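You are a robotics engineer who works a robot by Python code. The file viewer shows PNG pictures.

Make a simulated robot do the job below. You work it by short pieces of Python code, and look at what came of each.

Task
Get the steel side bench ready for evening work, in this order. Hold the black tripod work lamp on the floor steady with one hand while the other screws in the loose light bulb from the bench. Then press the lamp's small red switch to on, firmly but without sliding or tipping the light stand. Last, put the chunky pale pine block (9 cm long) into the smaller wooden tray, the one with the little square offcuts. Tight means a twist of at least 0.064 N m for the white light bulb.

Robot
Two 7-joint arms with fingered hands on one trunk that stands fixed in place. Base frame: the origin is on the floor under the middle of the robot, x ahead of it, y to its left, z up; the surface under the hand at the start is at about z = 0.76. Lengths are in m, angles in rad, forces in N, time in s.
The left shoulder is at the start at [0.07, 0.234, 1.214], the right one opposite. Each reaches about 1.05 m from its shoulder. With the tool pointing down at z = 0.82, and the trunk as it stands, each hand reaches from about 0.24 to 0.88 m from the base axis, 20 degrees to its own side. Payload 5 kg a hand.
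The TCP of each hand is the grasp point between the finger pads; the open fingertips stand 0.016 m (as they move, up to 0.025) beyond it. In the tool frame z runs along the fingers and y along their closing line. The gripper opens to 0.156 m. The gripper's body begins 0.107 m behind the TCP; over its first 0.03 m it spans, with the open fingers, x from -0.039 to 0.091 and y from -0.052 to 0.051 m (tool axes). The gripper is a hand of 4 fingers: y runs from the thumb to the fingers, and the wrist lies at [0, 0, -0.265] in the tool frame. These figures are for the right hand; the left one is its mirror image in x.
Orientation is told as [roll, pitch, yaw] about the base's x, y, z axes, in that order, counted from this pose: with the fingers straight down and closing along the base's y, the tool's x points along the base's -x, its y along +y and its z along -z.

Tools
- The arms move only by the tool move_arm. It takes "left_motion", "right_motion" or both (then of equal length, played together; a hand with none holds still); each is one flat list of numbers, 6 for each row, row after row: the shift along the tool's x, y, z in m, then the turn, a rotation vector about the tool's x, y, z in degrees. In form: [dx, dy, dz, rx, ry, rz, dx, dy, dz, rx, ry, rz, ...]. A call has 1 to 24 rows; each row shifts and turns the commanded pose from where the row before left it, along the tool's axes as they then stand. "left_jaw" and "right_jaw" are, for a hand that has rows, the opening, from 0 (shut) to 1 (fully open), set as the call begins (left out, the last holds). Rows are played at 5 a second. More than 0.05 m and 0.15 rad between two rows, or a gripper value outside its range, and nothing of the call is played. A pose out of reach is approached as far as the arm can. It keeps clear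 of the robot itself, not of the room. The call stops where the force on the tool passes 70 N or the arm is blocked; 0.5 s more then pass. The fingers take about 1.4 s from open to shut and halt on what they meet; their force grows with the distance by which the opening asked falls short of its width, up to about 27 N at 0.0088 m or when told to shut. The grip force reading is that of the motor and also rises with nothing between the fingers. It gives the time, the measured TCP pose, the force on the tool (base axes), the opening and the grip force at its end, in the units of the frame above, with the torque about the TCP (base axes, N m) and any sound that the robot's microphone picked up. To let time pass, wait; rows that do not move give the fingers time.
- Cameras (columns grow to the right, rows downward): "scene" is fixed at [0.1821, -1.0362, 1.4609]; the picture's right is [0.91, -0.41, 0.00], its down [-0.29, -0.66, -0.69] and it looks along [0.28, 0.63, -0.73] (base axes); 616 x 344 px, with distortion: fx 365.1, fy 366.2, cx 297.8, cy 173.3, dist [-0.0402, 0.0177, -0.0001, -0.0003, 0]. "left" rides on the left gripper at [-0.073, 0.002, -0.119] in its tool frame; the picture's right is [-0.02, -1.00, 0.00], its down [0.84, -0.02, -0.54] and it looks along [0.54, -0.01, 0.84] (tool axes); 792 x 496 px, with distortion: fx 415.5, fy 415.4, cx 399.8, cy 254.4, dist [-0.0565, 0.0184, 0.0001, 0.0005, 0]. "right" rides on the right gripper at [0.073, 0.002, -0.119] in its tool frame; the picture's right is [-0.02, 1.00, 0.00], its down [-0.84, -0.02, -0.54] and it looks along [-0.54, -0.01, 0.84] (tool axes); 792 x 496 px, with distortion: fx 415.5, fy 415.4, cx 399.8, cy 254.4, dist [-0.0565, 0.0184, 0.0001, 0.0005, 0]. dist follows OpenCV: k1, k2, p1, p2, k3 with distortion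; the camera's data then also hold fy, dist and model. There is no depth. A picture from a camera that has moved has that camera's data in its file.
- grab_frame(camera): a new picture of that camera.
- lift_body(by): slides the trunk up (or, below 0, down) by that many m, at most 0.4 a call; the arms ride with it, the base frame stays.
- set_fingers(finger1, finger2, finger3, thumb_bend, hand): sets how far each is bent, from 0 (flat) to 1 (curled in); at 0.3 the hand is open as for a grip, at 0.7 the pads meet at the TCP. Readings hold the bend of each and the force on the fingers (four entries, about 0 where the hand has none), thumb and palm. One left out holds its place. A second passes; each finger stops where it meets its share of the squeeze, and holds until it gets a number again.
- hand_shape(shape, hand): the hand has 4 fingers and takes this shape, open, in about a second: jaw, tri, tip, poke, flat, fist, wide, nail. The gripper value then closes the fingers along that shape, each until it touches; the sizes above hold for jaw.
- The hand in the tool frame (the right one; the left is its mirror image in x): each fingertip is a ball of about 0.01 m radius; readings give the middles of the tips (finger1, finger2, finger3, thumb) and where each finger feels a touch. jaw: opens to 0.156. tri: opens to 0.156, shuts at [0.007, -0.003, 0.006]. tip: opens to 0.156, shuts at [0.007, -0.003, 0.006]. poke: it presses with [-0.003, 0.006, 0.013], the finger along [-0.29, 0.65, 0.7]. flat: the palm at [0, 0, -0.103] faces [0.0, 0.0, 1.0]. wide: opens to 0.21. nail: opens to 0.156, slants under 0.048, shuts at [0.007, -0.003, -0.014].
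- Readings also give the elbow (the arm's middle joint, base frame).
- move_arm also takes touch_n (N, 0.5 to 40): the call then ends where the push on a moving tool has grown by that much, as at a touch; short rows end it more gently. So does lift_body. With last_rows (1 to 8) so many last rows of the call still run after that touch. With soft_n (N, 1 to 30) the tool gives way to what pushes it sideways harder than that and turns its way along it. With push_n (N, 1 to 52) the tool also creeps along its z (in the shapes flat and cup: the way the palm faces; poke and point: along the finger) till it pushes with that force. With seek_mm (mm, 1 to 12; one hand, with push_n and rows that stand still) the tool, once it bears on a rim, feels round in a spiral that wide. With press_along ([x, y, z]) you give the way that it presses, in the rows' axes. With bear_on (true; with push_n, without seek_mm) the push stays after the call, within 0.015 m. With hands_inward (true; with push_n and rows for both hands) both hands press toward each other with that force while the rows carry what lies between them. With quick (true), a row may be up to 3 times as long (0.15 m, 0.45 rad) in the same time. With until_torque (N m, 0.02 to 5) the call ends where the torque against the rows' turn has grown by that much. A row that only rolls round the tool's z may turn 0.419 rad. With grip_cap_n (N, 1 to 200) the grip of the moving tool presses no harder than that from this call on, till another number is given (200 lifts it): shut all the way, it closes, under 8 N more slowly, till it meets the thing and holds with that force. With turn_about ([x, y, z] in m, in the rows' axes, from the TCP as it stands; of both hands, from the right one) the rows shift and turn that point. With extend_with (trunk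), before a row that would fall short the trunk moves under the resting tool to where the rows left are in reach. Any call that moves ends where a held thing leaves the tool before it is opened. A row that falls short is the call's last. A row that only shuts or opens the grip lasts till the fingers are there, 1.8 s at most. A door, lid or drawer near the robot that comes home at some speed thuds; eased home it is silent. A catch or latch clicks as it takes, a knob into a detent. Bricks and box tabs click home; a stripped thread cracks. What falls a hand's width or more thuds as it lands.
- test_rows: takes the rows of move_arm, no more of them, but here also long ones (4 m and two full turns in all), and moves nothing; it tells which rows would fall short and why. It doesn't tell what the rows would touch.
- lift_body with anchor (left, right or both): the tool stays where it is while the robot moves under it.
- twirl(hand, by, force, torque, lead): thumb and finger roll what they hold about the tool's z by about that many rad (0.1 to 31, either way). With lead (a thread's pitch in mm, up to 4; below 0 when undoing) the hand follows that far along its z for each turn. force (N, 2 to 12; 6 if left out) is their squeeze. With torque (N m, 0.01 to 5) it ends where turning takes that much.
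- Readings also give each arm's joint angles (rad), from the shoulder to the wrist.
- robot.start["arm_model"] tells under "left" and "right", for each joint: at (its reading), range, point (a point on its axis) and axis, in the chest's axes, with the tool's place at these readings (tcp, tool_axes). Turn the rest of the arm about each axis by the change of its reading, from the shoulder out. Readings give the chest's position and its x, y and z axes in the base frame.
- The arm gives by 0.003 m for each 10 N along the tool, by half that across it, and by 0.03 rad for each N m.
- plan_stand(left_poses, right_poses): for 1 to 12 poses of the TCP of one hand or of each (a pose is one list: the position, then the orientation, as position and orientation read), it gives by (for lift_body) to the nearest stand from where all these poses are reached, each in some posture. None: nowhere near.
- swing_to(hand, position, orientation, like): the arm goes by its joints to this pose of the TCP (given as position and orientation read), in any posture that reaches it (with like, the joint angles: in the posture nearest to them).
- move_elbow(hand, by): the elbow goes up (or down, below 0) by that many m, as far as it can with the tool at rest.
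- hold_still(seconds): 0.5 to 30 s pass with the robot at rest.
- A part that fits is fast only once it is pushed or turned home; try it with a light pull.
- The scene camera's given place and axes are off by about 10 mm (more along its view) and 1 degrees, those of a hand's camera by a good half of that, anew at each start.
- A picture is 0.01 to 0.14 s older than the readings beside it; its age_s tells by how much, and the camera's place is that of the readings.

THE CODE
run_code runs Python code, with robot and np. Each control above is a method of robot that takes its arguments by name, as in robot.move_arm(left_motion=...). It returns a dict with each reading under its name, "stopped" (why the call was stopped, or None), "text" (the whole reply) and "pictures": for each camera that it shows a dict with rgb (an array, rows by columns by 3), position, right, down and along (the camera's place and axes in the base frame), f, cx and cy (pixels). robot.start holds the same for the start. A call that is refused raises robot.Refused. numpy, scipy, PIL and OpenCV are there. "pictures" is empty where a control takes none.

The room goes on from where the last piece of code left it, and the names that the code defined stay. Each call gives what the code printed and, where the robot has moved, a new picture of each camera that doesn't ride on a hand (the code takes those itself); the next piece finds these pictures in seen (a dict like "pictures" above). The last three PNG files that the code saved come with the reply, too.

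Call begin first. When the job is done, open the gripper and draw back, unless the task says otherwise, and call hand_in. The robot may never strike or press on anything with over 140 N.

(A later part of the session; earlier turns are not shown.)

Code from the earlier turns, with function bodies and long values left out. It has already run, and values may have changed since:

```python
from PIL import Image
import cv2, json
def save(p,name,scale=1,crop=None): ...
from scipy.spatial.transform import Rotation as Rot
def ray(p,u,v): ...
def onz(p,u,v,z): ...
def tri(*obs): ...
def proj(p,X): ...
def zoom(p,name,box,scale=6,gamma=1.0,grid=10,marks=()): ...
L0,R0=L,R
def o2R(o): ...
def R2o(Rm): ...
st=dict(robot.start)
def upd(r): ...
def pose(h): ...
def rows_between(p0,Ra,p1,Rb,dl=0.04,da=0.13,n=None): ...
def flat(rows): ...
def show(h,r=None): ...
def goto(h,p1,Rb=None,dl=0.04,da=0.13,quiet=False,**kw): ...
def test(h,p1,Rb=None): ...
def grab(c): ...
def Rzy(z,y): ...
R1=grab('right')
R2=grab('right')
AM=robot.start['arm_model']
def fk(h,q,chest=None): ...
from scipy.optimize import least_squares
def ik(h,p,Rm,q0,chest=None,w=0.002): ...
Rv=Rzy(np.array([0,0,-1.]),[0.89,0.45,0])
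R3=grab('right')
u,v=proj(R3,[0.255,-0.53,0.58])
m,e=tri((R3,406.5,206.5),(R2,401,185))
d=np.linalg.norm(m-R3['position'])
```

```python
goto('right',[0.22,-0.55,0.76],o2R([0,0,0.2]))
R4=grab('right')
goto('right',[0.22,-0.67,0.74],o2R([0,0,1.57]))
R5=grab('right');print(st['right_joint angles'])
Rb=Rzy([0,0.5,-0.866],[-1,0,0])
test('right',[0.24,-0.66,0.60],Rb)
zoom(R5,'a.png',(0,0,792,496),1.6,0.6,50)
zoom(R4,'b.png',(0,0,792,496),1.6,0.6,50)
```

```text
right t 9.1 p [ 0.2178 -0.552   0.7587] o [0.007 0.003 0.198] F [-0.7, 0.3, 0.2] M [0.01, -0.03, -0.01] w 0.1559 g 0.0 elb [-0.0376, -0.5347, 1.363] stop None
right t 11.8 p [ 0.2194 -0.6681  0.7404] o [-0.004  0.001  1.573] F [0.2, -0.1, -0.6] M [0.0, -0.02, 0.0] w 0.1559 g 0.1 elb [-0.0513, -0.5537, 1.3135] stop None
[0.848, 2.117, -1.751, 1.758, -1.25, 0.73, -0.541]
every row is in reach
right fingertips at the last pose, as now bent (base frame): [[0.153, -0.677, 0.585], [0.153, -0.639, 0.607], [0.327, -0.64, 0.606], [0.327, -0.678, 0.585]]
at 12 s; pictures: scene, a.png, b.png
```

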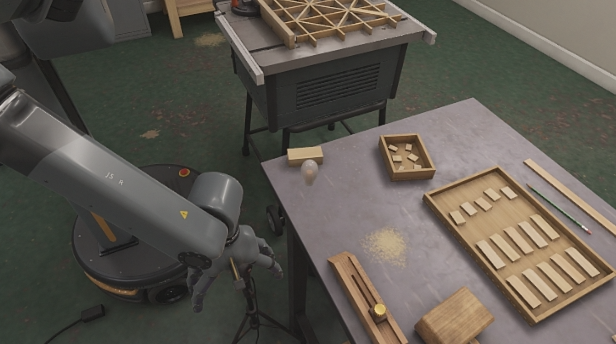

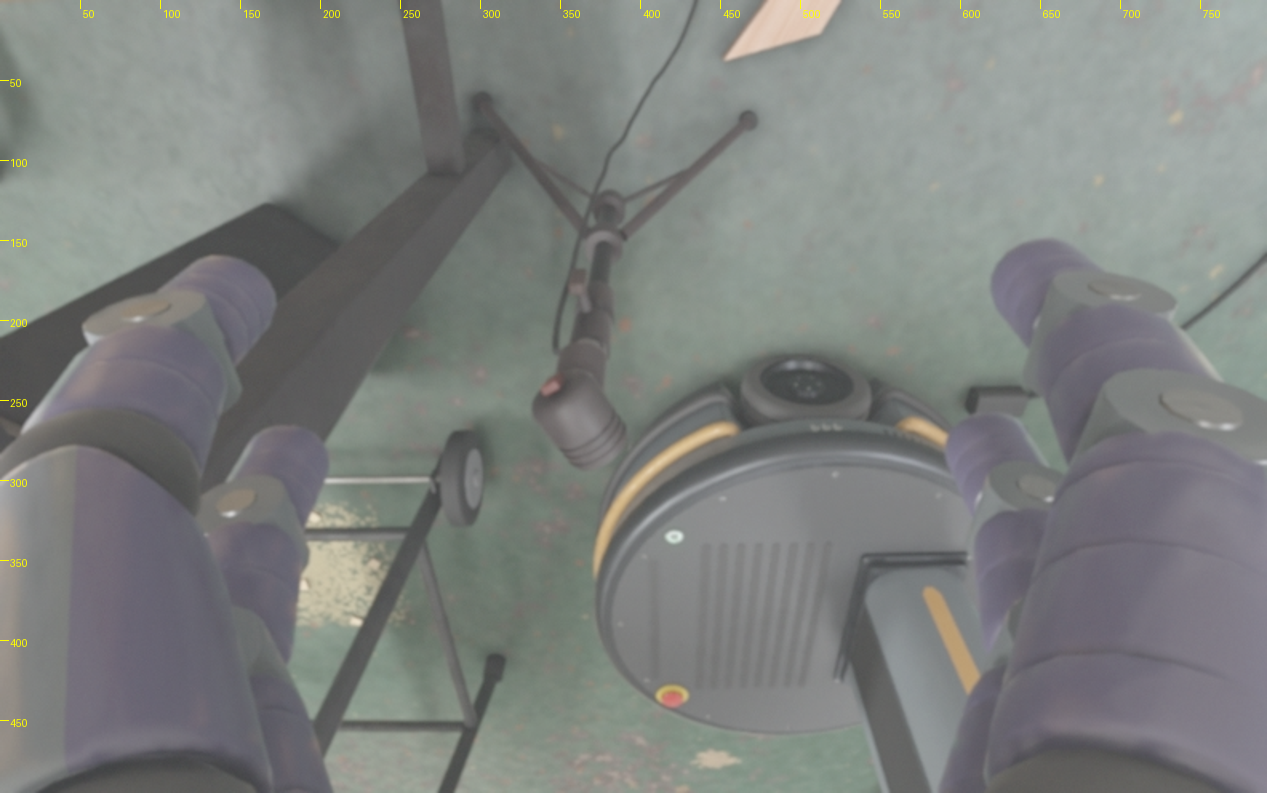

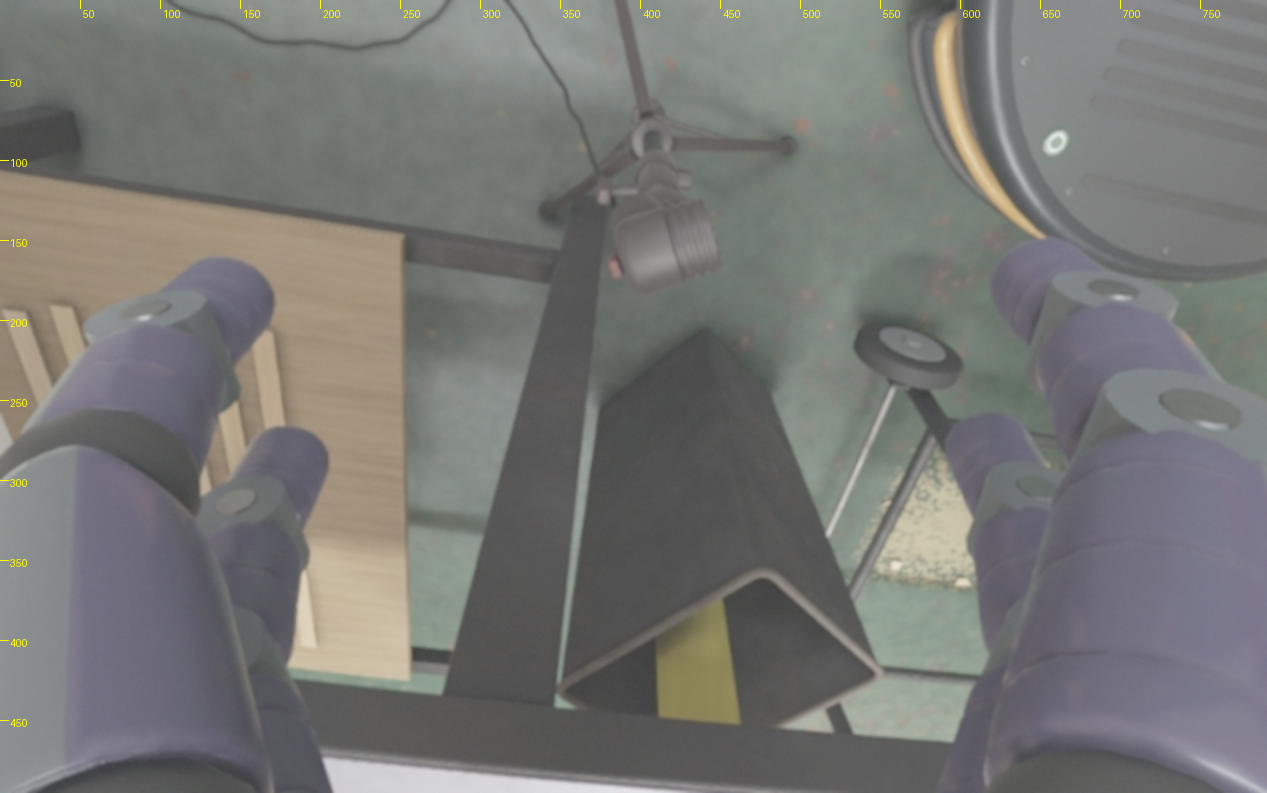

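```python
goto('right',[0.23,-0.66,0.60],Rb,dl=0.025)
R6=grab('right');print(st['right_joint angles'])
zoom(R6,'a.png',(0,0,792,496),1.6,0.6,50)
u,v=proj(R6,[0.265,-0.545,0.533]);print(u,v)
zoom(R6,'b.png',(int(u)-70,int(v)-70,int(u)+70,int(v)+70),7,0.55)
```

```text
right t 13.5 p [ 0.2312 -0.6611  0.6003] o [ 0.003 -0.519  1.568] F [-0.1, 0.0, 0.8] M [-0.02, -0.07, -0.01] w 0.1559 g 0.0 elb [0.0884, -0.584, 1.176] stop None
[1.012, 1.527, -2.391, 1.068, -0.182, 1.014, -1.347]
351.77722219789814 240.31375525919123
at 14 s; pictures: scene, a.png, b.png
```

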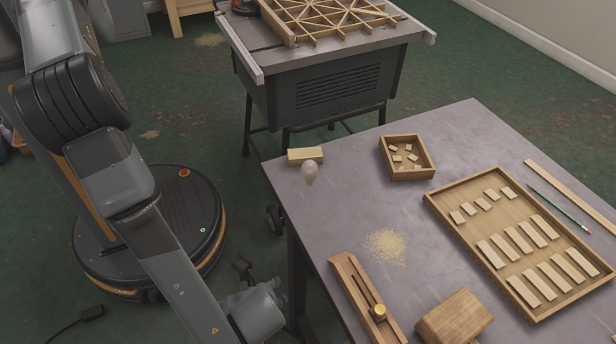

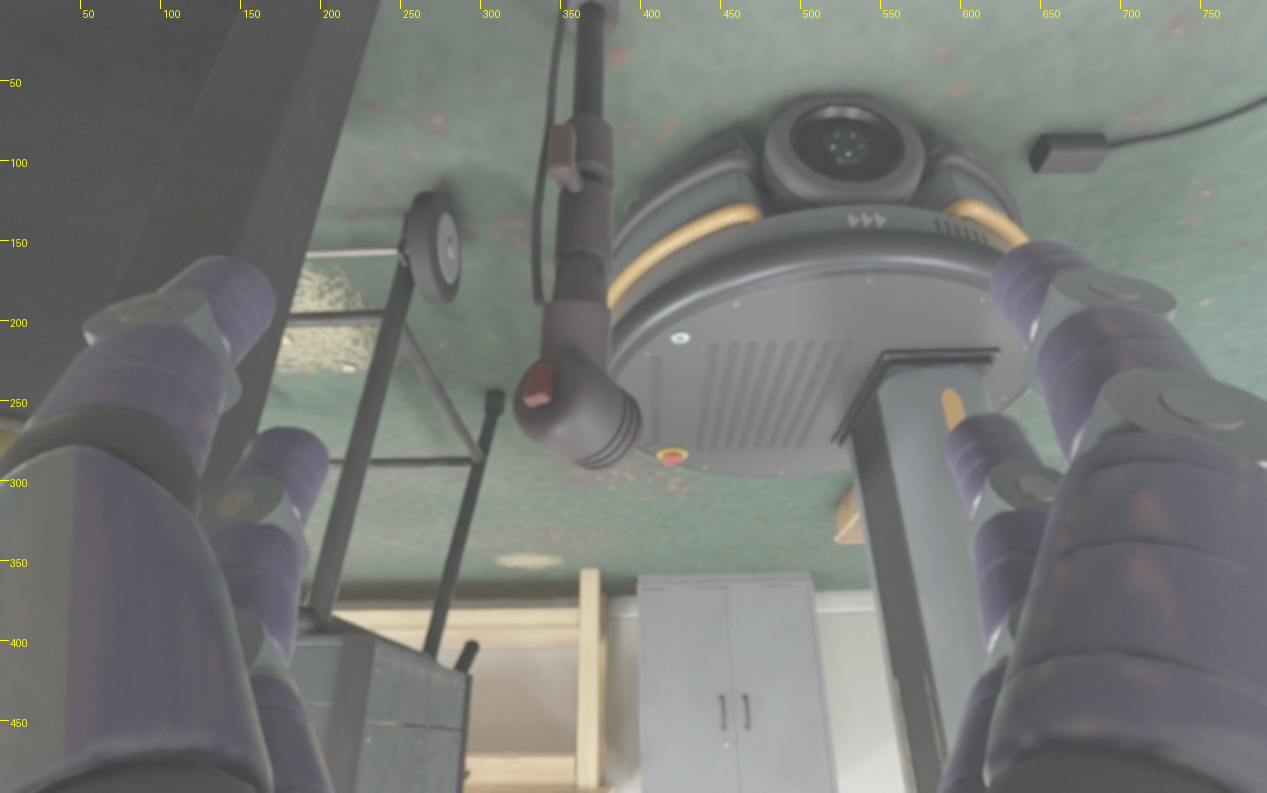

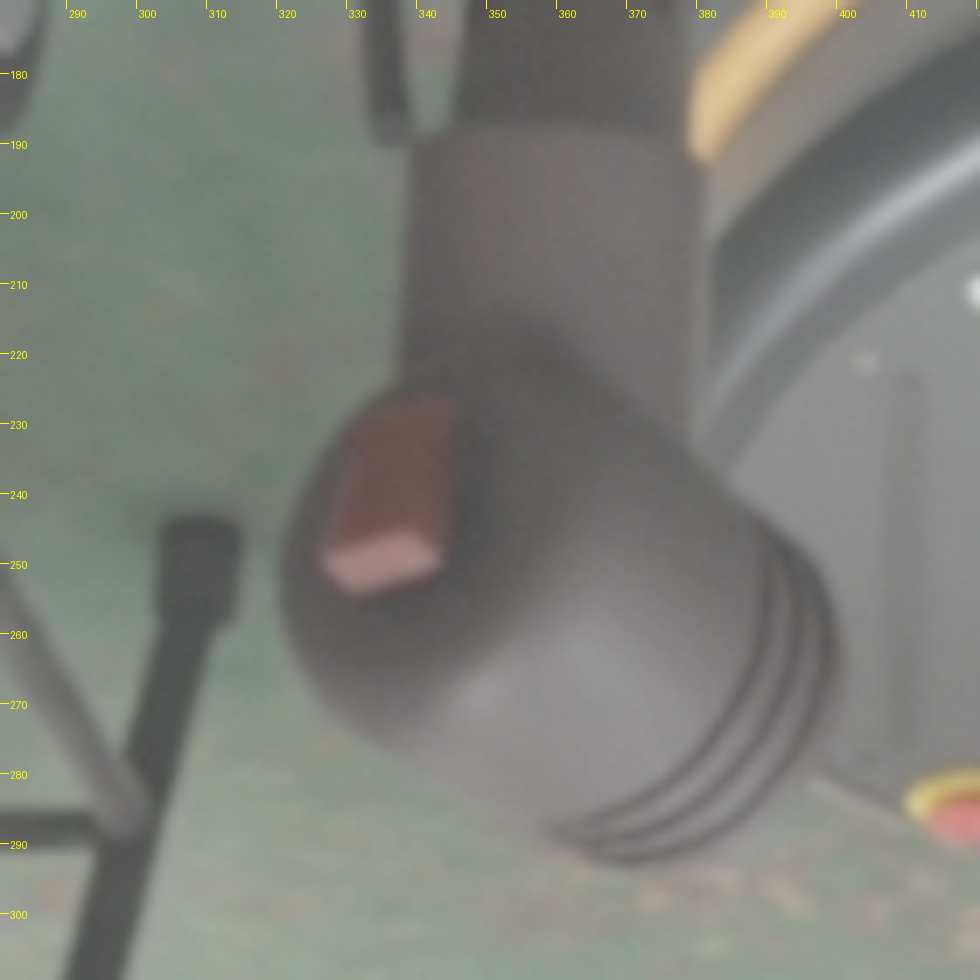

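```python
goto('right',[0.22,-0.67,0.76],o2R([0,0,1.57]))
goto('right',[0.24,-0.64,0.97],o2R([0,0,1.57]))
views=[]
for p,o in [([0.50,-0.62,0.97],[0,0,1.57]),([0.60,-0.56,0.97],[0,0,2.5]),([0.46,-0.58,0.95],[0,0,0.7]),([0.42,-0.50,0.95],[0,0,0]),([0.50,-0.42,0.97],[0,0,-1.0]),([0.52,-0.52,0.95],[0,0.25,-0.2])]:
    goto('right',p,o2R(o)); robot.hold_still(seconds=0.5); views.append(grab('right'))
W=np.vstack([np.hstack([v['rgb'] for v in views[:2]]),np.hstack([v['rgb'] for v in views[2:4]]),np.hstack([v['rgb'] for v in views[4:6]])])
Image.fromarray(W).save('a.png')
```

```text
right t 15.1 p [ 0.2195 -0.672   0.7602] o [ 0.003 -0.002  1.566] F [-0.8, -0.1, -0.2] M [0.02, -0.02, 0.02] w 0.1559 g 0.0 elb [-0.0482, -0.5484, 1.331] stop None
right t 16.9 p [ 0.2378 -0.6366  0.9685] o [-0.005  0.     1.575] F [-0.3, -0.8, 0.3] M [-0.02, 0.03, -0.02] w 0.1559 g 0.1 elb [-0.1139, -0.4696, 1.4028] stop None
right t 19.2 p [ 0.5015 -0.6237  0.9729] o [0.    0.005 1.565] F [0.6, -1.0, -0.5] M [-0.01, -0.04, 0.04] w 0.1559 g 0.1 elb [0.0795, -0.581, 1.2753] stop None
right t 21.8 p [ 0.6004 -0.5553  0.9674] o [-0.002 -0.002  2.502] F [-0.1, -1.0, -0.9] M [0.02, 0.0, -0.02] w 0.1559 g 0.1 elb [0.1884, -0.5534, 1.1269] stop None
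right t 25.4 p [ 0.4587 -0.5834  0.9529] o [-0.003  0.     0.7  ] F [-1.0, 0.7, -0.2] M [0.02, -0.02, -0.01] w 0.1559 g 0.0 elb [0.0519, -0.5653, 1.3334] stop None
right t 28.3 p [ 0.4211 -0.5     0.951 ] o [0.005 0.004 0.001] F [-0.2, -0.2, 0.8] M [0.0, 0.02, 0.0] w 0.1559 g 0.0 elb [0.0336, -0.5425, 1.3834] stop None
right t 30.9 p [ 0.5003 -0.4192  0.9672] o [ 0.    -0.004 -0.997] F [0.0, -0.6, -0.7] M [-0.04, 0.01, -0.01] w 0.1559 g 0.0 elb [0.1261, -0.5283, 1.4019] stop None
right t 33.2 p [ 0.517  -0.5199  0.9513] o [ 0.004  0.254 -0.204] F [0.1, -0.2, -0.2] M [0.01, -0.03, 0.01] w 0.1559 g 0.1 elb [0.1799, -0.5398, 1.3548] stop None
at 34 s; pictures: scene, a.png
```

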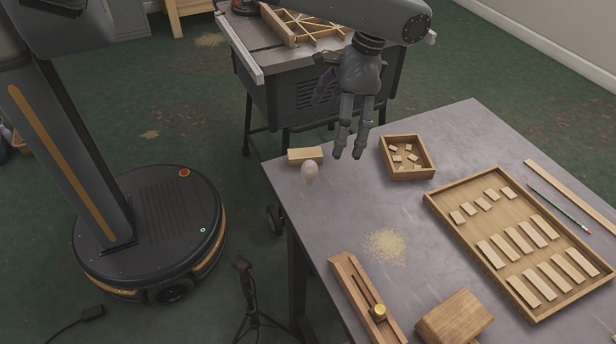

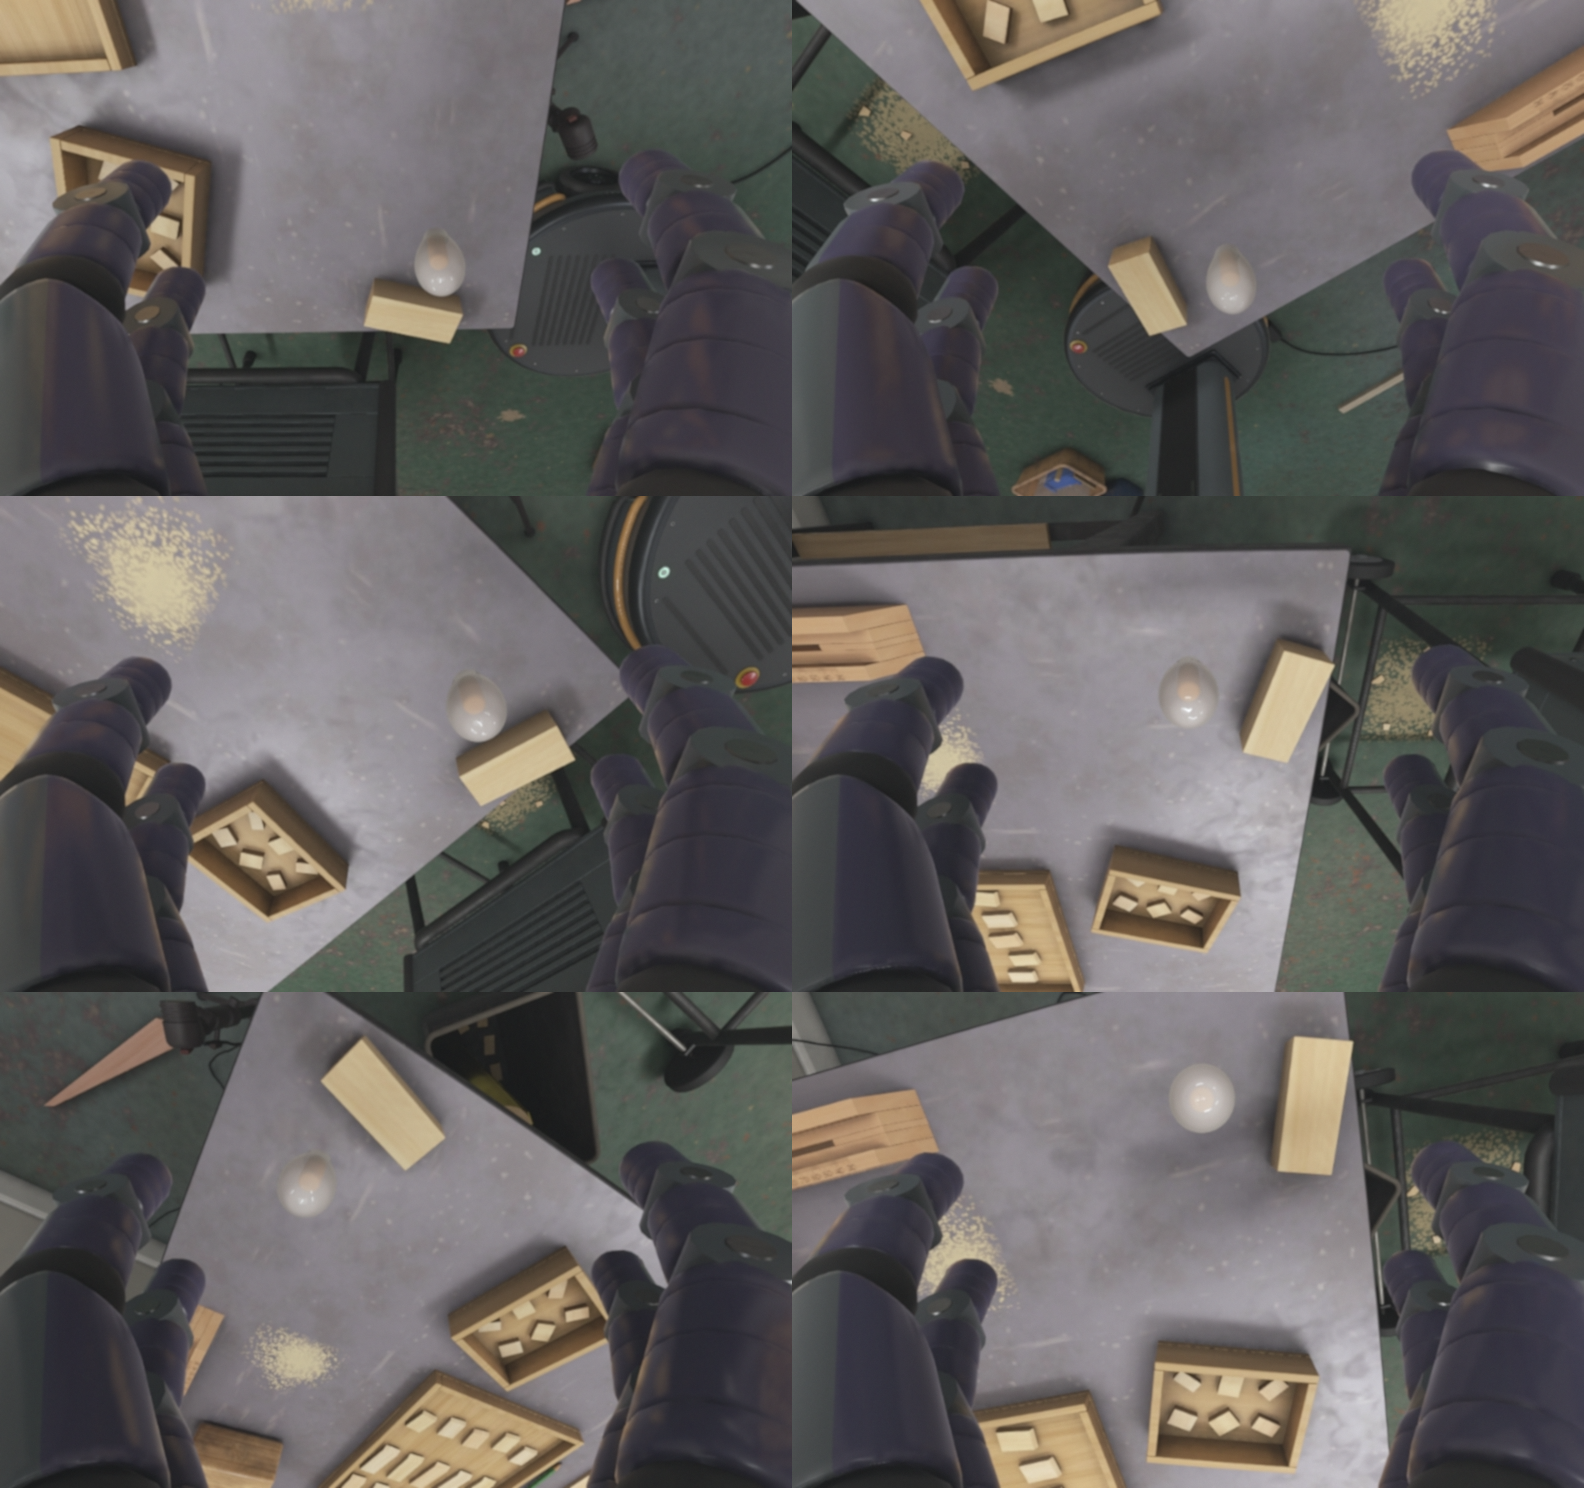

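```python
def corr(p,x):
    C=np.column_stack([p['right'],p['down'],p['along']]).astype(float)
    U,_,Vt=np.linalg.svd(C);C=U@Vt
    q=dict(p);q['position']=np.array(p['position'])+C@x[:3]
    C2=C@Rot.from_rotvec(x[3:6]).as_matrix()
    q['right'],q['down'],q['along']=C2.T
    return q
def rays(p,uv):
    K=np.array([[p['f'],0,p['cx']],[0,p['fy'],p['cy']],[0,0,1]])
    n=cv2.undistortPoints(np.asarray(uv,float).reshape(-1,1,2),K,np.asarray(p['dist'],float))[:,0]
    d=n[:,:1]*p['right']+n[:,1:]*p['down']+p['along']
    return d/np.linalg.norm(d,axis=1,keepdims=True)
allv=[R0,R1]+views+[R2,R3,R4,R5,R6]
mask=np.full((496,792),255,np.uint8)
cv2.fillPoly(mask,[np.array([[0,250],[45,190],[120,150],[180,160],[215,280],[175,420],[215,496],[0,496]]),np.array([[792,250],[740,170],[660,140],[610,155],[580,280],[610,400],[580,496],[792,496]])],0)
sift=cv2.SIFT_create(contrastThreshold=0.008)
def feats(v,mask):
    g=cv2.cvtColor(v['rgb'],cv2.COLOR_RGB2GRAY);g=cv2.createCLAHE(2.0,(4,4)).apply(g)
    k,d=sift.detectAndCompute(g,mask);return np.array([x.pt for x in k])-0.25,d
FE=[feats(v,mask) for v in allv];print([len(f[0]) for f in FE])
def pairres(pa,pb,ua,ub):
    da=rays(pa,ua);db=rays(pb,ub);b=pb['position']-pa['position']
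    n=np.cross(da,db);nn=np.linalg.norm(n,axis=1)
    dist=(n@b)/nn
    ta=np.einsum('ij,ij->i',np.cross(b,db),n)/nn**2;tb=np.einsum('ij,ij->i',np.cross(b,da),n)/nn**2
    return dist/np.sqrt(ta**2+tb**2)*415,ta,tb,pa['position']+da*ta[:,None]
def matchall(allv,FE):
    bf=cv2.BFMatcher();P=[]
    for i in range(len(allv)):
        for j in range(i+1,len(allv)):
            mm=[a for a,b in bf.knnMatch(FE[i][1],FE[j][1],k=2) if a.distance<0.7*b.distance]
            if len(mm)<4: continue
            ua=FE[i][0][[a.queryIdx for a in mm]];ub=FE[j][0][[a.trainIdx for a in mm]]
            r,ta,tb,X=pairres(allv[i],allv[j],ua,ub)
            ok=(abs(r)<15)&(ta>0.15)&(tb>0.15)&(X[:,2]>-0.1)&(X[:,2]<0.95)
            if ok.sum()>=5: P.append((i,j,ua[ok],ub[ok]))
    return P
P=matchall(allv,FE);print([(i,j,len(a)) for i,j,a,b in P])
def res(x):
    cv=[corr(v,x) for v in allv]
    return np.concatenate([pairres(cv[i],cv[j],a,b)[0] for i,j,a,b in P])
print(np.median(abs(res(np.zeros(6)))))
s=least_squares(res,np.zeros(6),loss='soft_l1',f_scale=0.5,x_scale=0.01)
s=least_squares(res,s.x,loss='cauchy',f_scale=0.5,x_scale=0.01)
print(s.x,np.median(abs(s.fun)),np.sqrt(np.diag(np.linalg.inv(s.jac.T@s.jac)))*0.5)
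xR=s.x
cv=[corr(v,xR) for v in allv]
Z=np.concatenate([pairres(cv[i],cv[j],a,b)[3][:,2] for i,j,a,b in P])
print(np.histogram(Z,np.arange(0.74,0.80,0.002)));print(np.median(Z[abs(Z)<0.04]))
```

```text
[3082, 2490, 2290, 2625, 2669, 2291, 2132, 1783, 1959, 2140, 1733, 2625, 2010]
[(0, 1, 268), (0, 2, 11), (0, 3, 19), (0, 4, 204), (0, 5, 254), (0, 6, 89), (0, 7, 180), (0, 8, 27), (0, 10, 5), (0, 11, 6), (0, 12, 5), (1, 2, 8), (1, 3, 10), (1, 4, 43), (1, 5, 598), (1, 6, 31), (1, 7, 69), (1, 8, 36), (1, 10, 24), (1, 11, 12), (1, 12, 5), (2, 3, 66), (2, 4, 40), (2, 6, 8), (2, 7, 14), (2, 8, 9), (2, 11, 83), (2, 12, 9), (3, 4, 111), (3, 5, 5), (3, 6, 5), (3, 7, 8), (3, 11, 7), (4, 5, 30), (4, 6, 27), (4, 7, 41), (4, 8, 6), (4, 11, 18), (5, 6, 22), (5, 7, 81), (5, 8, 35), (5, 10, 7), (5, 11, 7), (5, 12, 5), (6, 7, 36), (6, 8, 15), (6, 9, 17), (8, 9, 59), (8, 10, 67), (8, 11, 36), (9, 10, 26), (9, 11, 24), (10, 11, 17), (10, 12, 12), (11, 12, 64)]
0.802857234480244
[-0.0006 -0.0006 -0.0094  0.0011  0.0067  0.0005] 0.40161538188818696 [0.0002 0.0003 0.0004 0.0004 0.0004 0.0004]
(array([  7,  14,  12,   7,  14,  14,  23,  24,  61, 236, 148, 138, 181,
        97,  57,  27,  32,  26,  27,  28,  28,  23,  28,  26,  26,  27,
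        22,  17,   6,   7]), array([0.74 , 0.742, 0.744, 0.746, 0.748, 0.75 , 0.752, 0.754, 0.756,
       0.758, 0.76 , 0.762, 0.764, 0.766, 0.768, 0.77 , 0.772, 0.774,
       0.776, 0.778, 0.78 , 0.782, 0.784, 0.786, 0.788, 0.79 , 0.792,
       0.794, 0.796, 0.798, 0.8  ]))
0.00831880968225962
at 34 s; pictures: none, as the robot has not moved
```

```python
cR0,cR1,*rest=cv; cviews=rest[:6]; cR2,cR3,cR4,cR5,cR6=rest[6:]
b,e=tri((cviews[0],440,271),(cviews[1],1231-792,289),(cviews[2],478,712-496),(cviews[3],1188-792,698-496),(cviews[4],305,1191-992),(cviews[5],1202-792,1098-992));print(b,e)
def circ(p,c,r,n=24,axis=None):
    c=np.array(c);d=(c-p['position']) if axis is None else np.array(axis,float);d=d/np.linalg.norm(d)
    u=np.cross(d,[0.3,0.5,0.1]);u/=np.linalg.norm(u);w=np.cross(d,u)
    return [proj(p,c+r*(np.cos(t)*u+np.sin(t)*w)) for t in np.arange(n)*2*np.pi/n]
def sheet(names,out,cols=3):
    ims=[Image.open(n) for n in names];w,h=ims[0].size
    S=Image.new('RGB',(w*cols,h*((len(ims)+cols-1)//cols)))
    for i,im in enumerate(ims):S.paste(im,((i%cols)*w,(i//cols)*h))
    S.save(out)
import os
os.makedirs('/tmp/z',exist_ok=True)
ns=[]
for i,v in enumerate(cviews):
    u,w=proj(v,b);n=f'/tmp/z/{i}.bmp';ns.append(n)
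    zoom(v,n,(int(u)-45,int(w)-50,int(u)+45,int(w)+40),5.5,1,10,circ(v,b,0.0225,12)+[proj(v,b)]+circ(v,[b[0],b[1],0.76],0.013,8,[0,0,1]))
sheet(ns,'a.png')
```

```text
[ 0.4702 -0.5007  0.8141] [0.0015, 0.0016, 0.0009, 0.0011, 0.001, 0.0009]
at 34 s; pictures: a.png
```

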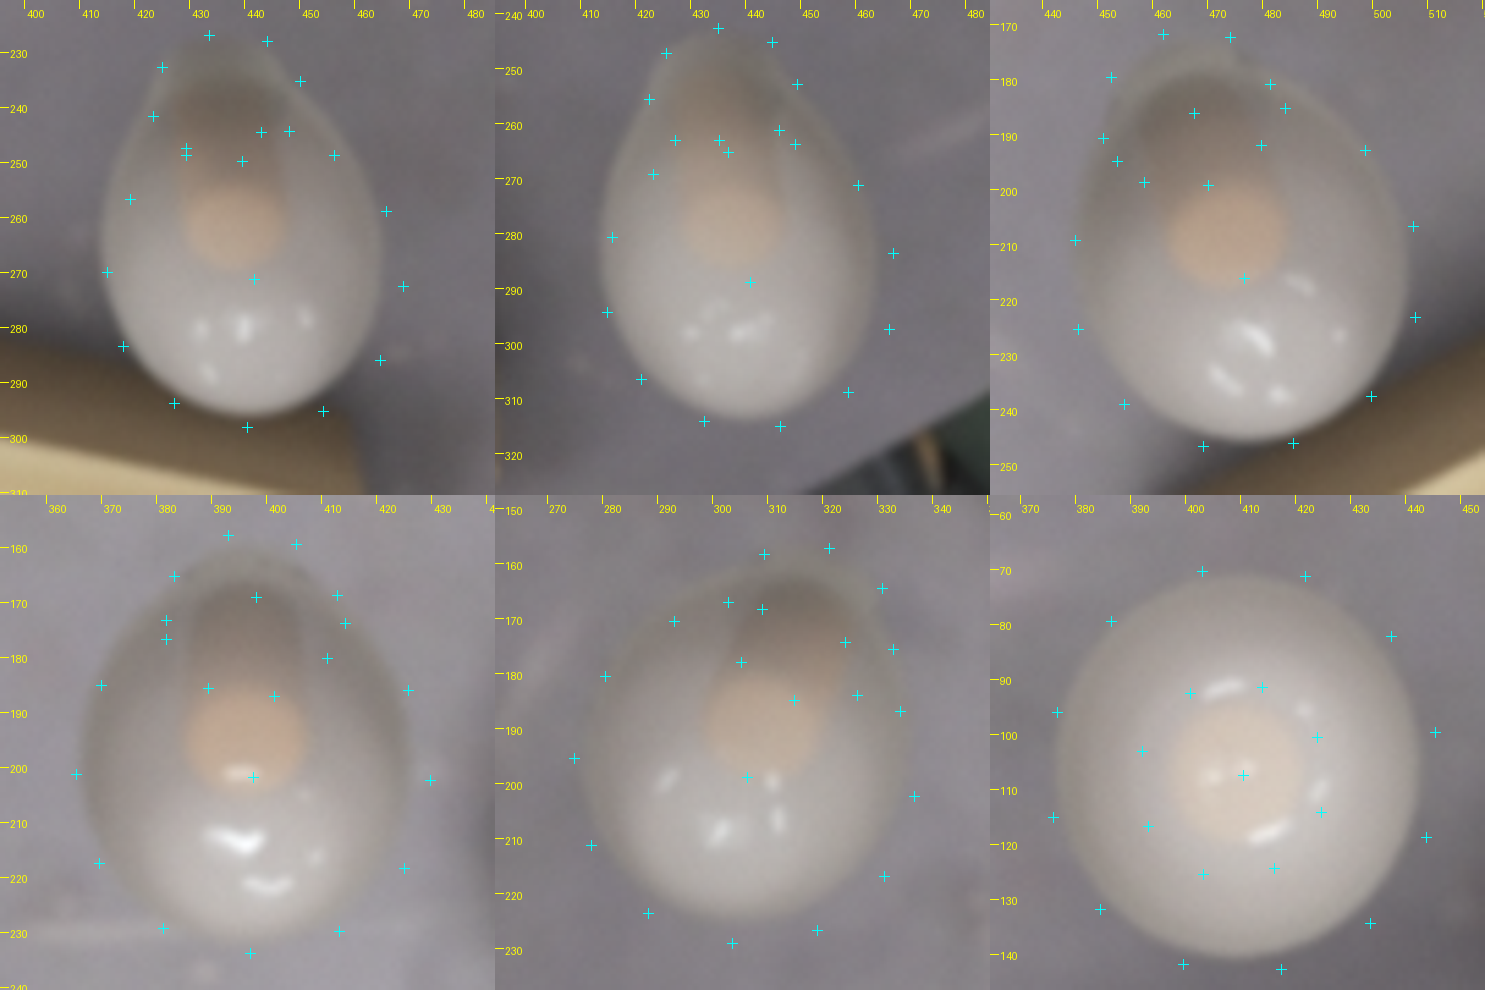

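```python
def calib(allv,P,x0=np.zeros(6),cap=25):
    N=len(allv)
    r0=[pairres(corr(allv[i],x0),corr(allv[j],x0),a,b)[0] for i,j,a,b in P]
    P2=[(i,j,a[abs(r)<3],b[abs(r)<3]) for (i,j,a,b),r in zip(P,r0) if (abs(r)<3).sum()>=5]
    def f(x):
        cv=[corr(corr(v,x[:6]),x[6+6*k:12+6*k]) for k,v in enumerate(allv)]
        out=[pairres(cv[i],cv[j],a,b)[0]*min(1,np.sqrt(cap/len(a)))/0.5 for i,j,a,b in P2]
        pr=x[6:].reshape(N,6)/np.array([3e-4]*3+[7e-4]*3)
        return np.concatenate(out+[pr.ravel(),x[:6]/np.array([.005,.005,.008,.008,.008,.008])])
    s=least_squares(f,np.r_[x0,np.zeros(6*N)],loss='soft_l1',x_scale=0.001,max_nfev=25)
    print(s.x[:6],np.sqrt(np.diag(np.linalg.inv(s.jac.T@s.jac)))[:6],np.median(abs(s.fun)))
    return s.x
x=calib(allv,P,xR)
print(x[6:].reshape(-1,6))
xR2=x[:6]
cv=[corr(v,xR2) for v in allv];cviews=cv[2:8]
print(tri((cviews[0],439.3,268),(cviews[1],438.6,286),(cviews[2],476,213),(cviews[3],395.5,199),(cviews[4],305.5,196),(cviews[5],409.5,105.5)))
print(tri((cviews[0],437.5,260),(cviews[1],437.5,277),(cviews[2],474,207),(cviews[3],395.5,195),(cviews[4],308.5,191),(cviews[5],408.5,107)))
```

```text
[ 0.0006  0.0007 -0.0075  0.0031  0.0054 -0.0005] [0.0003 0.0008 0.0014 0.0007 0.0009 0.0011] 0.13596287261086404
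[[-0.     -0.0001 -0.0003 -0.0007  0.0007  0.0004]
 [ 0.0008 -0.      0.0006  0.0008  0.0008 -0.0001]
 [-0.0001  0.0006 -0.0001 -0.     -0.0003  0.0002]
 [ 0.0001  0.      0.0004 -0.     -0.      0.0005]
 [-0.0009 -0.0003 -0.0003  0.0001 -0.0001 -0.0001]
 [ 0.0001 -0.0005  0.0002  0.0002 -0.0002  0.0003]
 [ 0.0004  0.0007 -0.0001 -0.0002  0.0002 -0.0004]
 [-0.0001  0.0001 -0.0001  0.     -0.0003  0.0007]
 [ 0.0001  0.0001  0.0001 -0.0016 -0.     -0.0004]
 [-0.0002  0.0001 -0.0001 -0.0004 -0.0005 -0.001 ]
 [ 0.     -0.0001 -0.      0.0016  0.0022  0.0001]
 [-0.0002 -0.0002  0.0001  0.0008 -0.0014 -0.0003]
 [ 0.      0.0001  0.     -0.0004  0.0001 -0.0001]]
(array([ 0.4706, -0.5007,  0.8107]), [0.0009, 0.0009, 0.0007, 0.0007, 0.0005, 0.0003])
(array([ 0.4714, -0.5011,  0.8   ]), [0.0012, 0.0009, 0.0017, 0.0011, 0.0008, 0.0005])
at 34 s; pictures: none, as the robot has not moved
```

```python
cR0,cR1=cv[:2]; cR2,cR3,cR4,cR5,cR6=cv[8:]
def projs(p,X):
    X=np.array(X,float)-p['position']
    c=np.column_stack([X@p['right'],X@p['down'],X@p['along']])
    K=np.array([[p['f'],0,p['cx']],[0,p['fy'],p['cy']],[0,0,1]])
    return cv2.projectPoints(c,np.zeros(3),np.zeros(3),K,np.asarray(p['dist'],float))[0][:,0]
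th,ph=np.meshgrid(np.linspace(0,np.pi,60),np.linspace(0,2*np.pi,120));U=np.column_stack([(np.sin(th)*np.cos(ph)).ravel(),(np.sin(th)*np.sin(ph)).ravel(),np.cos(th).ravel()])
ext=[(414.5,465,296),(413.5,464,314),(445,506.5,245.5),(366,426,231),(276,336,224.5),(376.5,442.5,140.5)]
def f(x):
    X=x[:3]+U*[x[3],x[3],x[4]];o=[]
    for v,e in zip(cviews,ext):
        uv=projs(v,X);o+=[uv[:,0].min()-e[0],uv[:,0].max()-e[1],uv[:,1].max()-e[2]]
    return np.array(o)
s=least_squares(f,[0.47,-0.5,0.805,0.021,0.028],x_scale=0.001);print(s.x,s.fun);bulb=s.x
print('mouth',tri((cR3,406.5,206.5),(cR2,401,185)))
print('switch top',tri((cR3,409,264),(cR2,360,209),(cR6,335,250),(cR4,384,166),(cR5,343.5,243)))
print('hub',tri((cR3,403,134),(cR4,407,86),(cR5,377,148)))
zoom(cR4,'a.png',(360,90,470,200),9,0.55)
zoom(cR6,'b.png',(300,50,420,300),4,0.55,10,[proj(cR6,[0.259,-0.533,z]) for z in np.arange(0.3,0.56,0.02)])
```

```text
[ 0.4706 -0.5005  0.808   0.0214  0.0297] [ 0.1743  0.7198  0.4736  0.6495  0.4201 -0.2894 -0.1192 -1.0645 -0.7436
  0.4695  1.1379 -0.2182  0.6795 -0.0089  1.2016  0.      0.6248 -0.3154]
mouth (array([ 0.2458, -0.5023,  0.5378]), [0.0006, 0.0006])
switch top (array([ 0.2728, -0.5523,  0.544 ]), [0.0009, 0.0004, 0.0007, 0.0012, 0.0016])
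hub (array([ 0.2601, -0.5291,  0.2178]), [0.0004, 0.0026, 0.0026])
at 34 s; pictures: a.png, b.png
```

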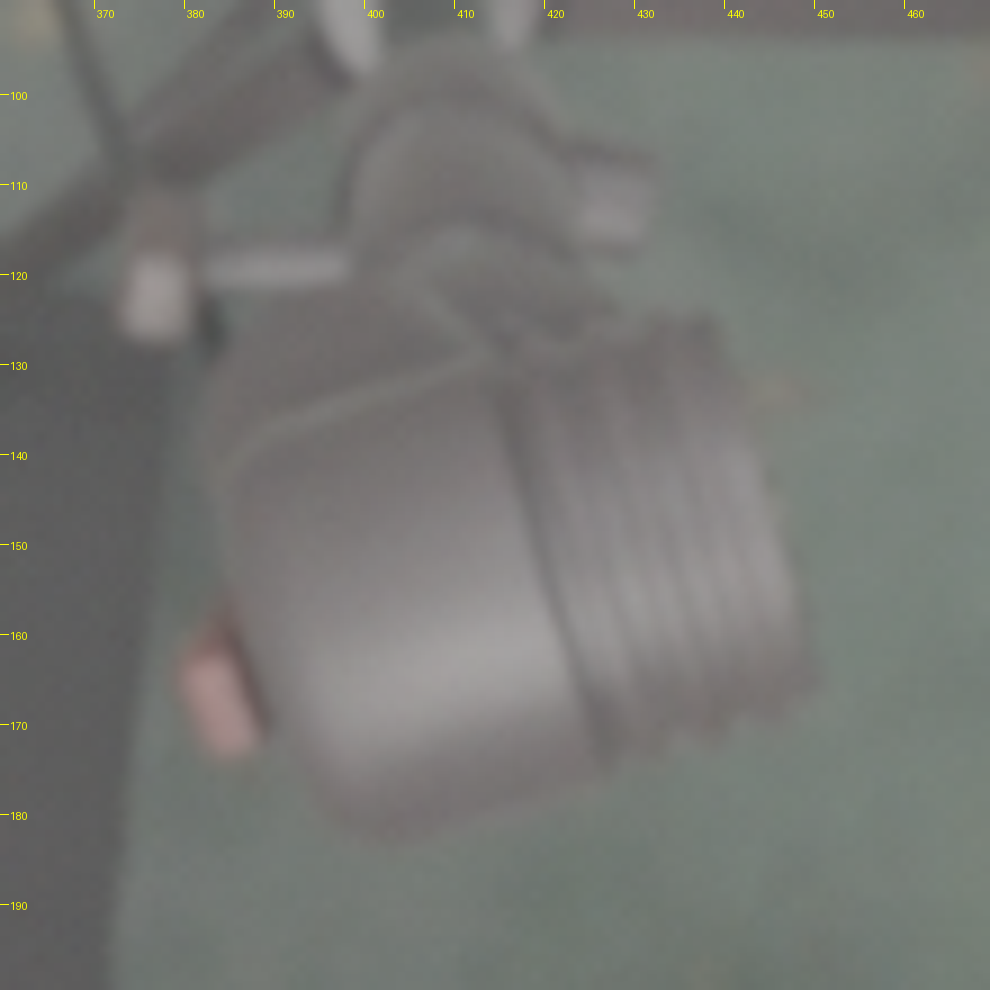

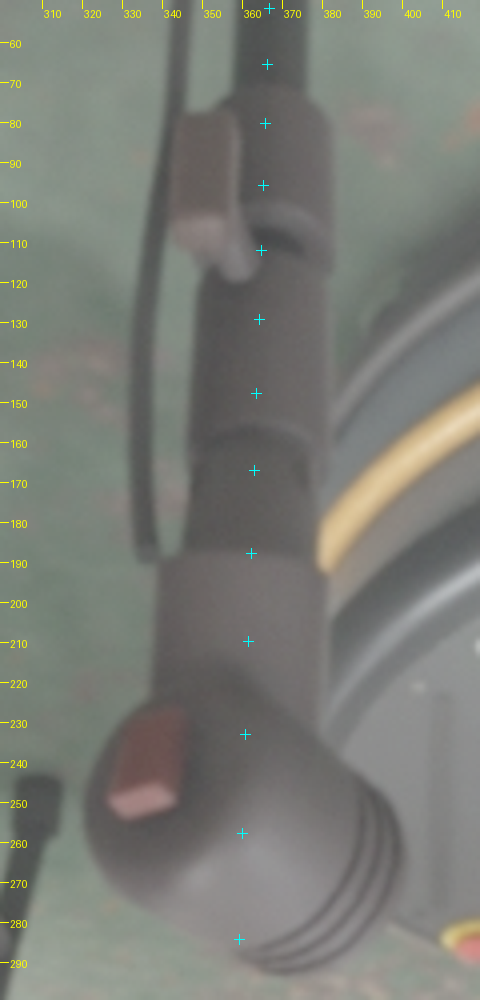

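```python
z=0.538
for nm,(p,a,b) in dict(face4=(cR4,(438,124),(450.5,166)),ring4=(cR4,(415.5,131),(427,175)),face2=(cR2,(394,171),(406.5,199)),side4=(cR4,(402,183),(445,169.5)),side3=(cR3,(406.5,206.5),(407.5,262))).items():
    A=onz(p,*a,z);B=onz(p,*b,z);print(nm,A,B,(A+B)/2,np.degrees(np.arctan2(*(B-A)[[1,0]])))
print('bin',tri((cR4,478,357),(cR3,640,63)),tri((cR4,478,357),(cviews[4],428,1028-992)))
print('bin2',tri((cR4,550,420),(cviews[4],578,2)),tri((cR4,550,420),(cR1,521,190)))
print('wheel',tri((cR4,568,218),(cR5,290,298),(cR6,275,155)))
mouth=np.array([0.2458,-0.5023,0.5378]);az=np.radians(116.5);a_=np.array([np.cos(az),np.sin(az),0])
def Rscrew(phi):  # phi=0: camera up
    z=-a_;x=np.array([0,0,1.]);return np.column_stack([x,np.cross(z,x),z])@Rot.from_rotvec([0,0,phi]).as_matrix()
def Rhold(deg):
    z=-np.array([np.cos(np.radians(deg)),np.sin(np.radians(deg)),0]);x=np.array([0,0,1.]);return np.column_stack([x,np.cross(z,x),z])
rng=np.random.default_rng(0)
def sols(h,p,Rm,zs,n=25):
    rg=np.array(AM[h]['range']);out=[]
    for k in range(n):
        q,e=ik(h,np.array(p),Rm,rng.uniform(rg[:,0],rg[:,1]),[0,0,zs],w=0.0003)
        if e<0.002: out.append((q,fk(h,q,[0,0,zs])[2][3],np.min(np.minimum(q-rg[:,0],rg[:,1]-q)[:6])))
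    out.sort(key=lambda t:-t[2])
    for q,el,m in out[:8]: print(np.round(q,2),np.round(el,2),round(m,2))
    return out
for zs in (0.95,0.88):
    print('zs',zs,'right');sols('right',mouth+0.05*a_,Rscrew(0),zs)
    print('left');sols('left',[0.259,-0.53,0.43],Rhold(68),zs)
```

```text
face4 [ 0.231  -0.5149  0.538 ] [ 0.265  -0.4959  0.538 ] [ 0.248  -0.5054  0.538 ] 29.24932444964346
ring4 [ 0.2401 -0.5322  0.538 ] [ 0.2768 -0.5145  0.538 ] [ 0.2584 -0.5233  0.538 ] 25.765701203473885
face2 [ 0.2284 -0.5106  0.538 ] [ 0.2622 -0.4962  0.538 ] [ 0.2453 -0.5034  0.538 ] 23.065891321764738
side4 [ 0.2881 -0.5349  0.538 ] [ 0.269  -0.4999  0.538 ] [ 0.2785 -0.5174  0.538 ] 118.63928659053015
side3 [ 0.2463 -0.502   0.538 ] [ 0.273  -0.5537  0.538 ] [ 0.2597 -0.5279  0.538 ] -62.70104070184226
bin (array([ 0.3682, -0.3846,  0.5998]), [0.0744, 0.0744]) (array([ 0.5229, -0.383 ,  0.5007]), [0.0075, 0.0075])
bin2 (array([ 0.6557, -0.239 ,  0.4918]), [0.005, 0.005]) (array([ 0.5459, -0.3179,  0.5789]), [0.0112, 0.0112])
wheel (array([ 0.4944, -0.1187,  0.0808]), [0.0009, 0.0015, 0.0007])
zs 0.95 right
[-0.98  0.82 -0.46  2.05 -1.27 -1.91 -2.39] [-0.12 -0.48  0.79] 0.1
[-1.01  0.85 -0.34  2.37  1.83  1.93  0.43] [-0.12 -0.49  0.8 ] 0.08
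[-0.91  0.91 -0.55  2.05 -1.19 -1.99 -2.36] [-0.1  -0.5   0.79] 0.02
left
zs 0.88 right
left
[ 0.56 -0.34 -1.77  0.74 -0.18  0.72 -0.81] [0.24 0.09 0.61] 0.06
[ 0.36 -0.34 -1.16  0.98  1.9  -0.81  2.96] [0.2  0.09 0.58] 0.06
[ 0.72 -0.35 -2.03  0.83  0.27  0.67 -0.99] [0.27 0.09 0.63] 0.06
[ 0.5  -0.35 -1.66  0.71 -0.36  0.75 -0.75] [0.22 0.08 0.6 ] 0.05
[ 0.49 -0.35 -1.64  0.7  -0.39  0.75 -0.74] [0.22 0.08 0.6 ] 0.05
[ 0.49 -0.35 -1.63  0.7  -0.41  0.75 -0.73] [0.22 0.08 0.6 ] 0.05
[ 0.38 -0.38 -1.4   0.65 -0.74  0.82 -0.65] [0.19 0.07 0.59] 0.02
[ 0.38 -0.38 -1.4   0.65 -0.74  0.82 -0.65] [0.19 0.07 0.59] 0.02
at 34 s; pictures: none, as the robot has not moved
```

```python
def best(h,p,Rm,zs,q0):
    rg=np.array(AM[h]['range'])
    def f(q):
        a,b,_,_=fk(h,q,[0,0,zs]);m=np.minimum(q-rg[:,0],rg[:,1]-q)[:6]
        return np.r_[100*(a-p),30*Rot.from_matrix(b@Rm.T).as_rotvec(),0.03*np.exp(-m/0.12)]
    s=least_squares(f,q0,max_nfev=150);q=s.x
    return q,np.linalg.norm(s.fun[:6])/100,np.min(np.minimum(q-rg[:,0],rg[:,1]-q)[:6]),fk(h,q,[0,0,zs])[2][3]
az=np.radians(116.5);a_=np.array([np.cos(az),np.sin(az),0])
for zs in (0.9,0.94,0.98,1.02,1.06,1.1,1.2):
  for q0 in ([-0.98,0.82,-0.46,2.05,-1.27,-1.91,-2.39],[-1.01,0.85,-0.34,2.37,1.83,1.93,0.43]):
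    for d in (0.03,0.09):
        q,e,m,el=best('right',mouth+d*a_,Rscrew(0),zs,q0);print(zs,d,np.round(q,2),round(e,4),round(m,2),np.round(el,2))
def Rhold(deg,tilt=0):
    t=np.radians(tilt);z=-np.array([np.cos(np.radians(deg))*np.cos(t),np.sin(np.radians(deg))*np.cos(t),np.sin(t)]);x=np.array([0,0,1.]);x-=z*(x@z);x/=np.linalg.norm(x);return np.column_stack([x,np.cross(z,x),z])
for zs in (0.94,0.98,1.02):
  for deg in (65,80):
    for tilt in (0,15,25):
        q,e,m,el=best('left',np.array([0.259,-0.53,0.44]),Rhold(deg,tilt),zs,[0.56,-0.34,-1.77,0.74,-0.18,0.72,-0.81]);print(zs,deg,tilt,np.round(q,2),round(e,4),round(m,2),np.round(el,2))
```

```text
0.9 0.03 [-1.11  0.92 -0.33  2.2  -1.22 -1.93 -2.42] 0.0 0.04 [-0.12 -0.51  0.77]
0.9 0.09 [-1.09  0.74 -0.42  2.19 -1.42 -1.92 -2.49] 0.0 0.06 [-0.15 -0.46  0.75]
0.9 0.03 [-1.15  0.97 -0.17  2.52  1.93  1.97  0.42] 0.0 -0.0 [-0.1  -0.52  0.79]
0.9 0.09 [-1.12  0.79 -0.37  2.52  1.66  1.95  0.33] 0.0 -0.01 [-0.15 -0.47  0.76]
0.94 0.03 [-1.04  0.82 -0.36  2.08 -1.26 -1.85 -2.4 ] 0.0 0.12 [-0.13 -0.48  0.79]
0.94 0.09 [-1.04  0.66 -0.43  2.07 -1.44 -1.86 -2.45] 0.0 0.11 [-0.16 -0.44  0.77]
0.94 0.03 [-1.07  0.86 -0.24  2.4   1.87  1.89  0.43] 0.0 0.08 [-0.12 -0.49  0.8 ]
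0.94 0.09 [-1.06  0.7  -0.39  2.4   1.65  1.89  0.38] 0.0 0.09 [-0.16 -0.45  0.78]
0.98 0.03 [-0.97  0.72 -0.38  1.95 -1.31 -1.79 -2.37] 0.0 0.18 [-0.14 -0.46  0.8 ]
0.98 0.09 [-0.98  0.59 -0.44  1.94 -1.46 -1.81 -2.4 ] 0.0 0.17 [-0.16 -0.42  0.79]
0.98 0.03 [-1.    0.76 -0.29  2.28  1.82  1.82  0.46] 0.0 0.16 [-0.13 -0.47  0.81]
0.98 0.09 [-1.01  0.62 -0.4   2.28  1.64  1.83  0.42] 0.0 0.15 [-0.16 -0.43  0.8 ]
1.02 0.03 [-0.91  0.63 -0.38  1.82 -1.36 -1.72 -2.33] 0.0 0.24 [-0.14 -0.43  0.82]
1.02 0.09 [-0.93  0.51 -0.43  1.81 -1.49 -1.75 -2.35] 0.0 0.22 [-0.16 -0.39  0.81]
1.02 0.03 [-0.93  0.66 -0.32  2.15  1.78  1.75  0.5 ] 0.0 0.22 [-0.14 -0.44  0.83]
1.02 0.09 [-0.95  0.54 -0.41  2.15  1.62  1.77  0.48] 0.0 0.2 [-0.16 -0.4   0.82]
1.06 0.03 [-0.85  0.54 -0.38  1.68 -1.41 -1.66 -2.28] 0.0 0.3 [-0.14 -0.4   0.83]
1.06 0.09 [-0.88  0.42 -0.41  1.68 -1.53 -1.69 -2.29] 0.0 0.27 [-0.16 -0.37  0.83]
1.06 0.03 [-0.87  0.57 -0.33  2.02  1.73  1.68  0.55] 0.0 0.28 [-0.14 -0.41  0.84]
1.06 0.09 [-0.9   0.46 -0.4   2.02  1.59  1.71  0.53] 0.0 0.25 [-0.16 -0.38  0.84]
1.1 0.03 [-0.79  0.44 -0.35  1.54 -1.48 -1.6  -2.23] 0.0 0.36 [-0.14 -0.37  0.85]
1.1 0.09 [-0.83  0.33 -0.37  1.53 -1.59 -1.63 -2.23] 0.0 0.33 [-0.16 -0.34  0.85]
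1.1 0.03 [-0.81  0.47 -0.33  1.88  1.68  1.62  0.6 ] 0.0 0.34 [-0.14 -0.38  0.86]
1.1 0.09 [-0.84  0.37 -0.39  1.88  1.55  1.65  0.59] 0.0 0.31 [-0.16 -0.35  0.86]
1.2 0.03 [-0.61  0.19 -0.2   1.11 -1.72 -1.45 -2.03] 0.0 0.54 [-0.1  -0.29  0.9 ]
1.2 0.09 [-0.65  0.12 -0.22  1.11 -1.78 -1.51 -2.03] 0.0 0.49 [-0.11 -0.27  0.9 ]
1.2 0.03 [-0.64  0.21 -0.24  1.47  1.48  1.45  0.78] 0.0 0.51 [-0.11 -0.3   0.9 ]
1.2 0.09 [-0.67  0.13 -0.29  1.46  1.4   1.51  0.79] 0.0 0.48 [-0.12 -0.27  0.91]
0.94 65 0 [ 0.64 -0.6  -2.55  0.35  0.72  0.98 -1.01] 0.0006 -0.2 [0.22 0.02 0.7 ]
0.94 65 15 [ 0.65 -0.38 -1.86  0.68 -0.4   0.63 -0.55] 0.0 0.02 [0.25 0.07 0.68]
0.94 65 25 [ 0.67 -0.37 -1.73  0.74 -0.91  0.59 -0.13] 0.0 0.04 [0.26 0.08 0.69]
0.94 80 0 [ 0.49 -0.31 -1.87  0.81  0.27  0.55 -1.24] 0.0 0.09 [0.21 0.1  0.65]
0.94 80 15 [ 0.57 -0.24 -1.85  1.01 -0.13  0.21 -0.81] 0.0 0.16 [0.24 0.12 0.65]
0.94 80 25 [ 0.54 -0.26 -1.61  0.95 -1.37  0.33  0.26] 0.0 0.15 [0.24 0.11 0.66]
0.98 65 0 [ 0.62 -0.64 -2.84  0.32  1.04  0.99 -1.07] 0.0193 -0.28 [0.2  0.02 0.74]
0.98 65 15 [ 0.63 -0.49 -2.1   0.47 -0.03  0.7  -0.74] 0.0 -0.09 [0.23 0.04 0.73]
0.98 65 25 [ 0.64 -0.44 -1.84  0.58 -0.68  0.6  -0.33] 0.0 -0.03 [0.24 0.06 0.73]
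0.98 80 0 [ 0.48 -0.45 -2.07  0.53  0.48  0.71 -1.28] 0.0 -0.05 [0.2  0.05 0.7 ]
0.98 80 15 [ 0.53 -0.29 -1.88  0.86  0.    0.29 -0.96] 0.0 0.11 [0.23 0.1  0.69]
0.98 80 25 [ 0.56 -0.3  -1.79  0.84 -0.85  0.25 -0.15] 0.0 0.1 [0.24 0.1  0.7 ]
1.02 65 0 [ 0.59 -0.62 -2.89  0.33  1.09  0.97 -1.12] 0.0405 -0.32 [0.2  0.02 0.77]
1.02 65 15 [ 0.64 -0.65 -2.81  0.31  0.82  0.8  -0.93] 0.0091 -0.25 [0.21 0.01 0.78]
1.02 65 25 [ 0.65 -0.57 -2.3   0.37  0.    0.64 -0.62] 0.0002 -0.17 [0.22 0.02 0.78]
1.02 80 0 [ 0.49 -0.62 -2.79  0.33  1.26  0.87 -1.35] 0.0133 -0.22 [0.17 0.02 0.76]
1.02 80 15 [ 0.5  -0.39 -1.97  0.66  0.19  0.4  -1.09] 0.0 0.01 [0.21 0.07 0.74]
1.02 80 25 [ 0.52 -0.36 -1.86  0.71 -0.48  0.26 -0.5 ] 0.0 0.04 [0.22 0.08 0.74]
at 34 s; pictures: none, as the robot has not moved
```

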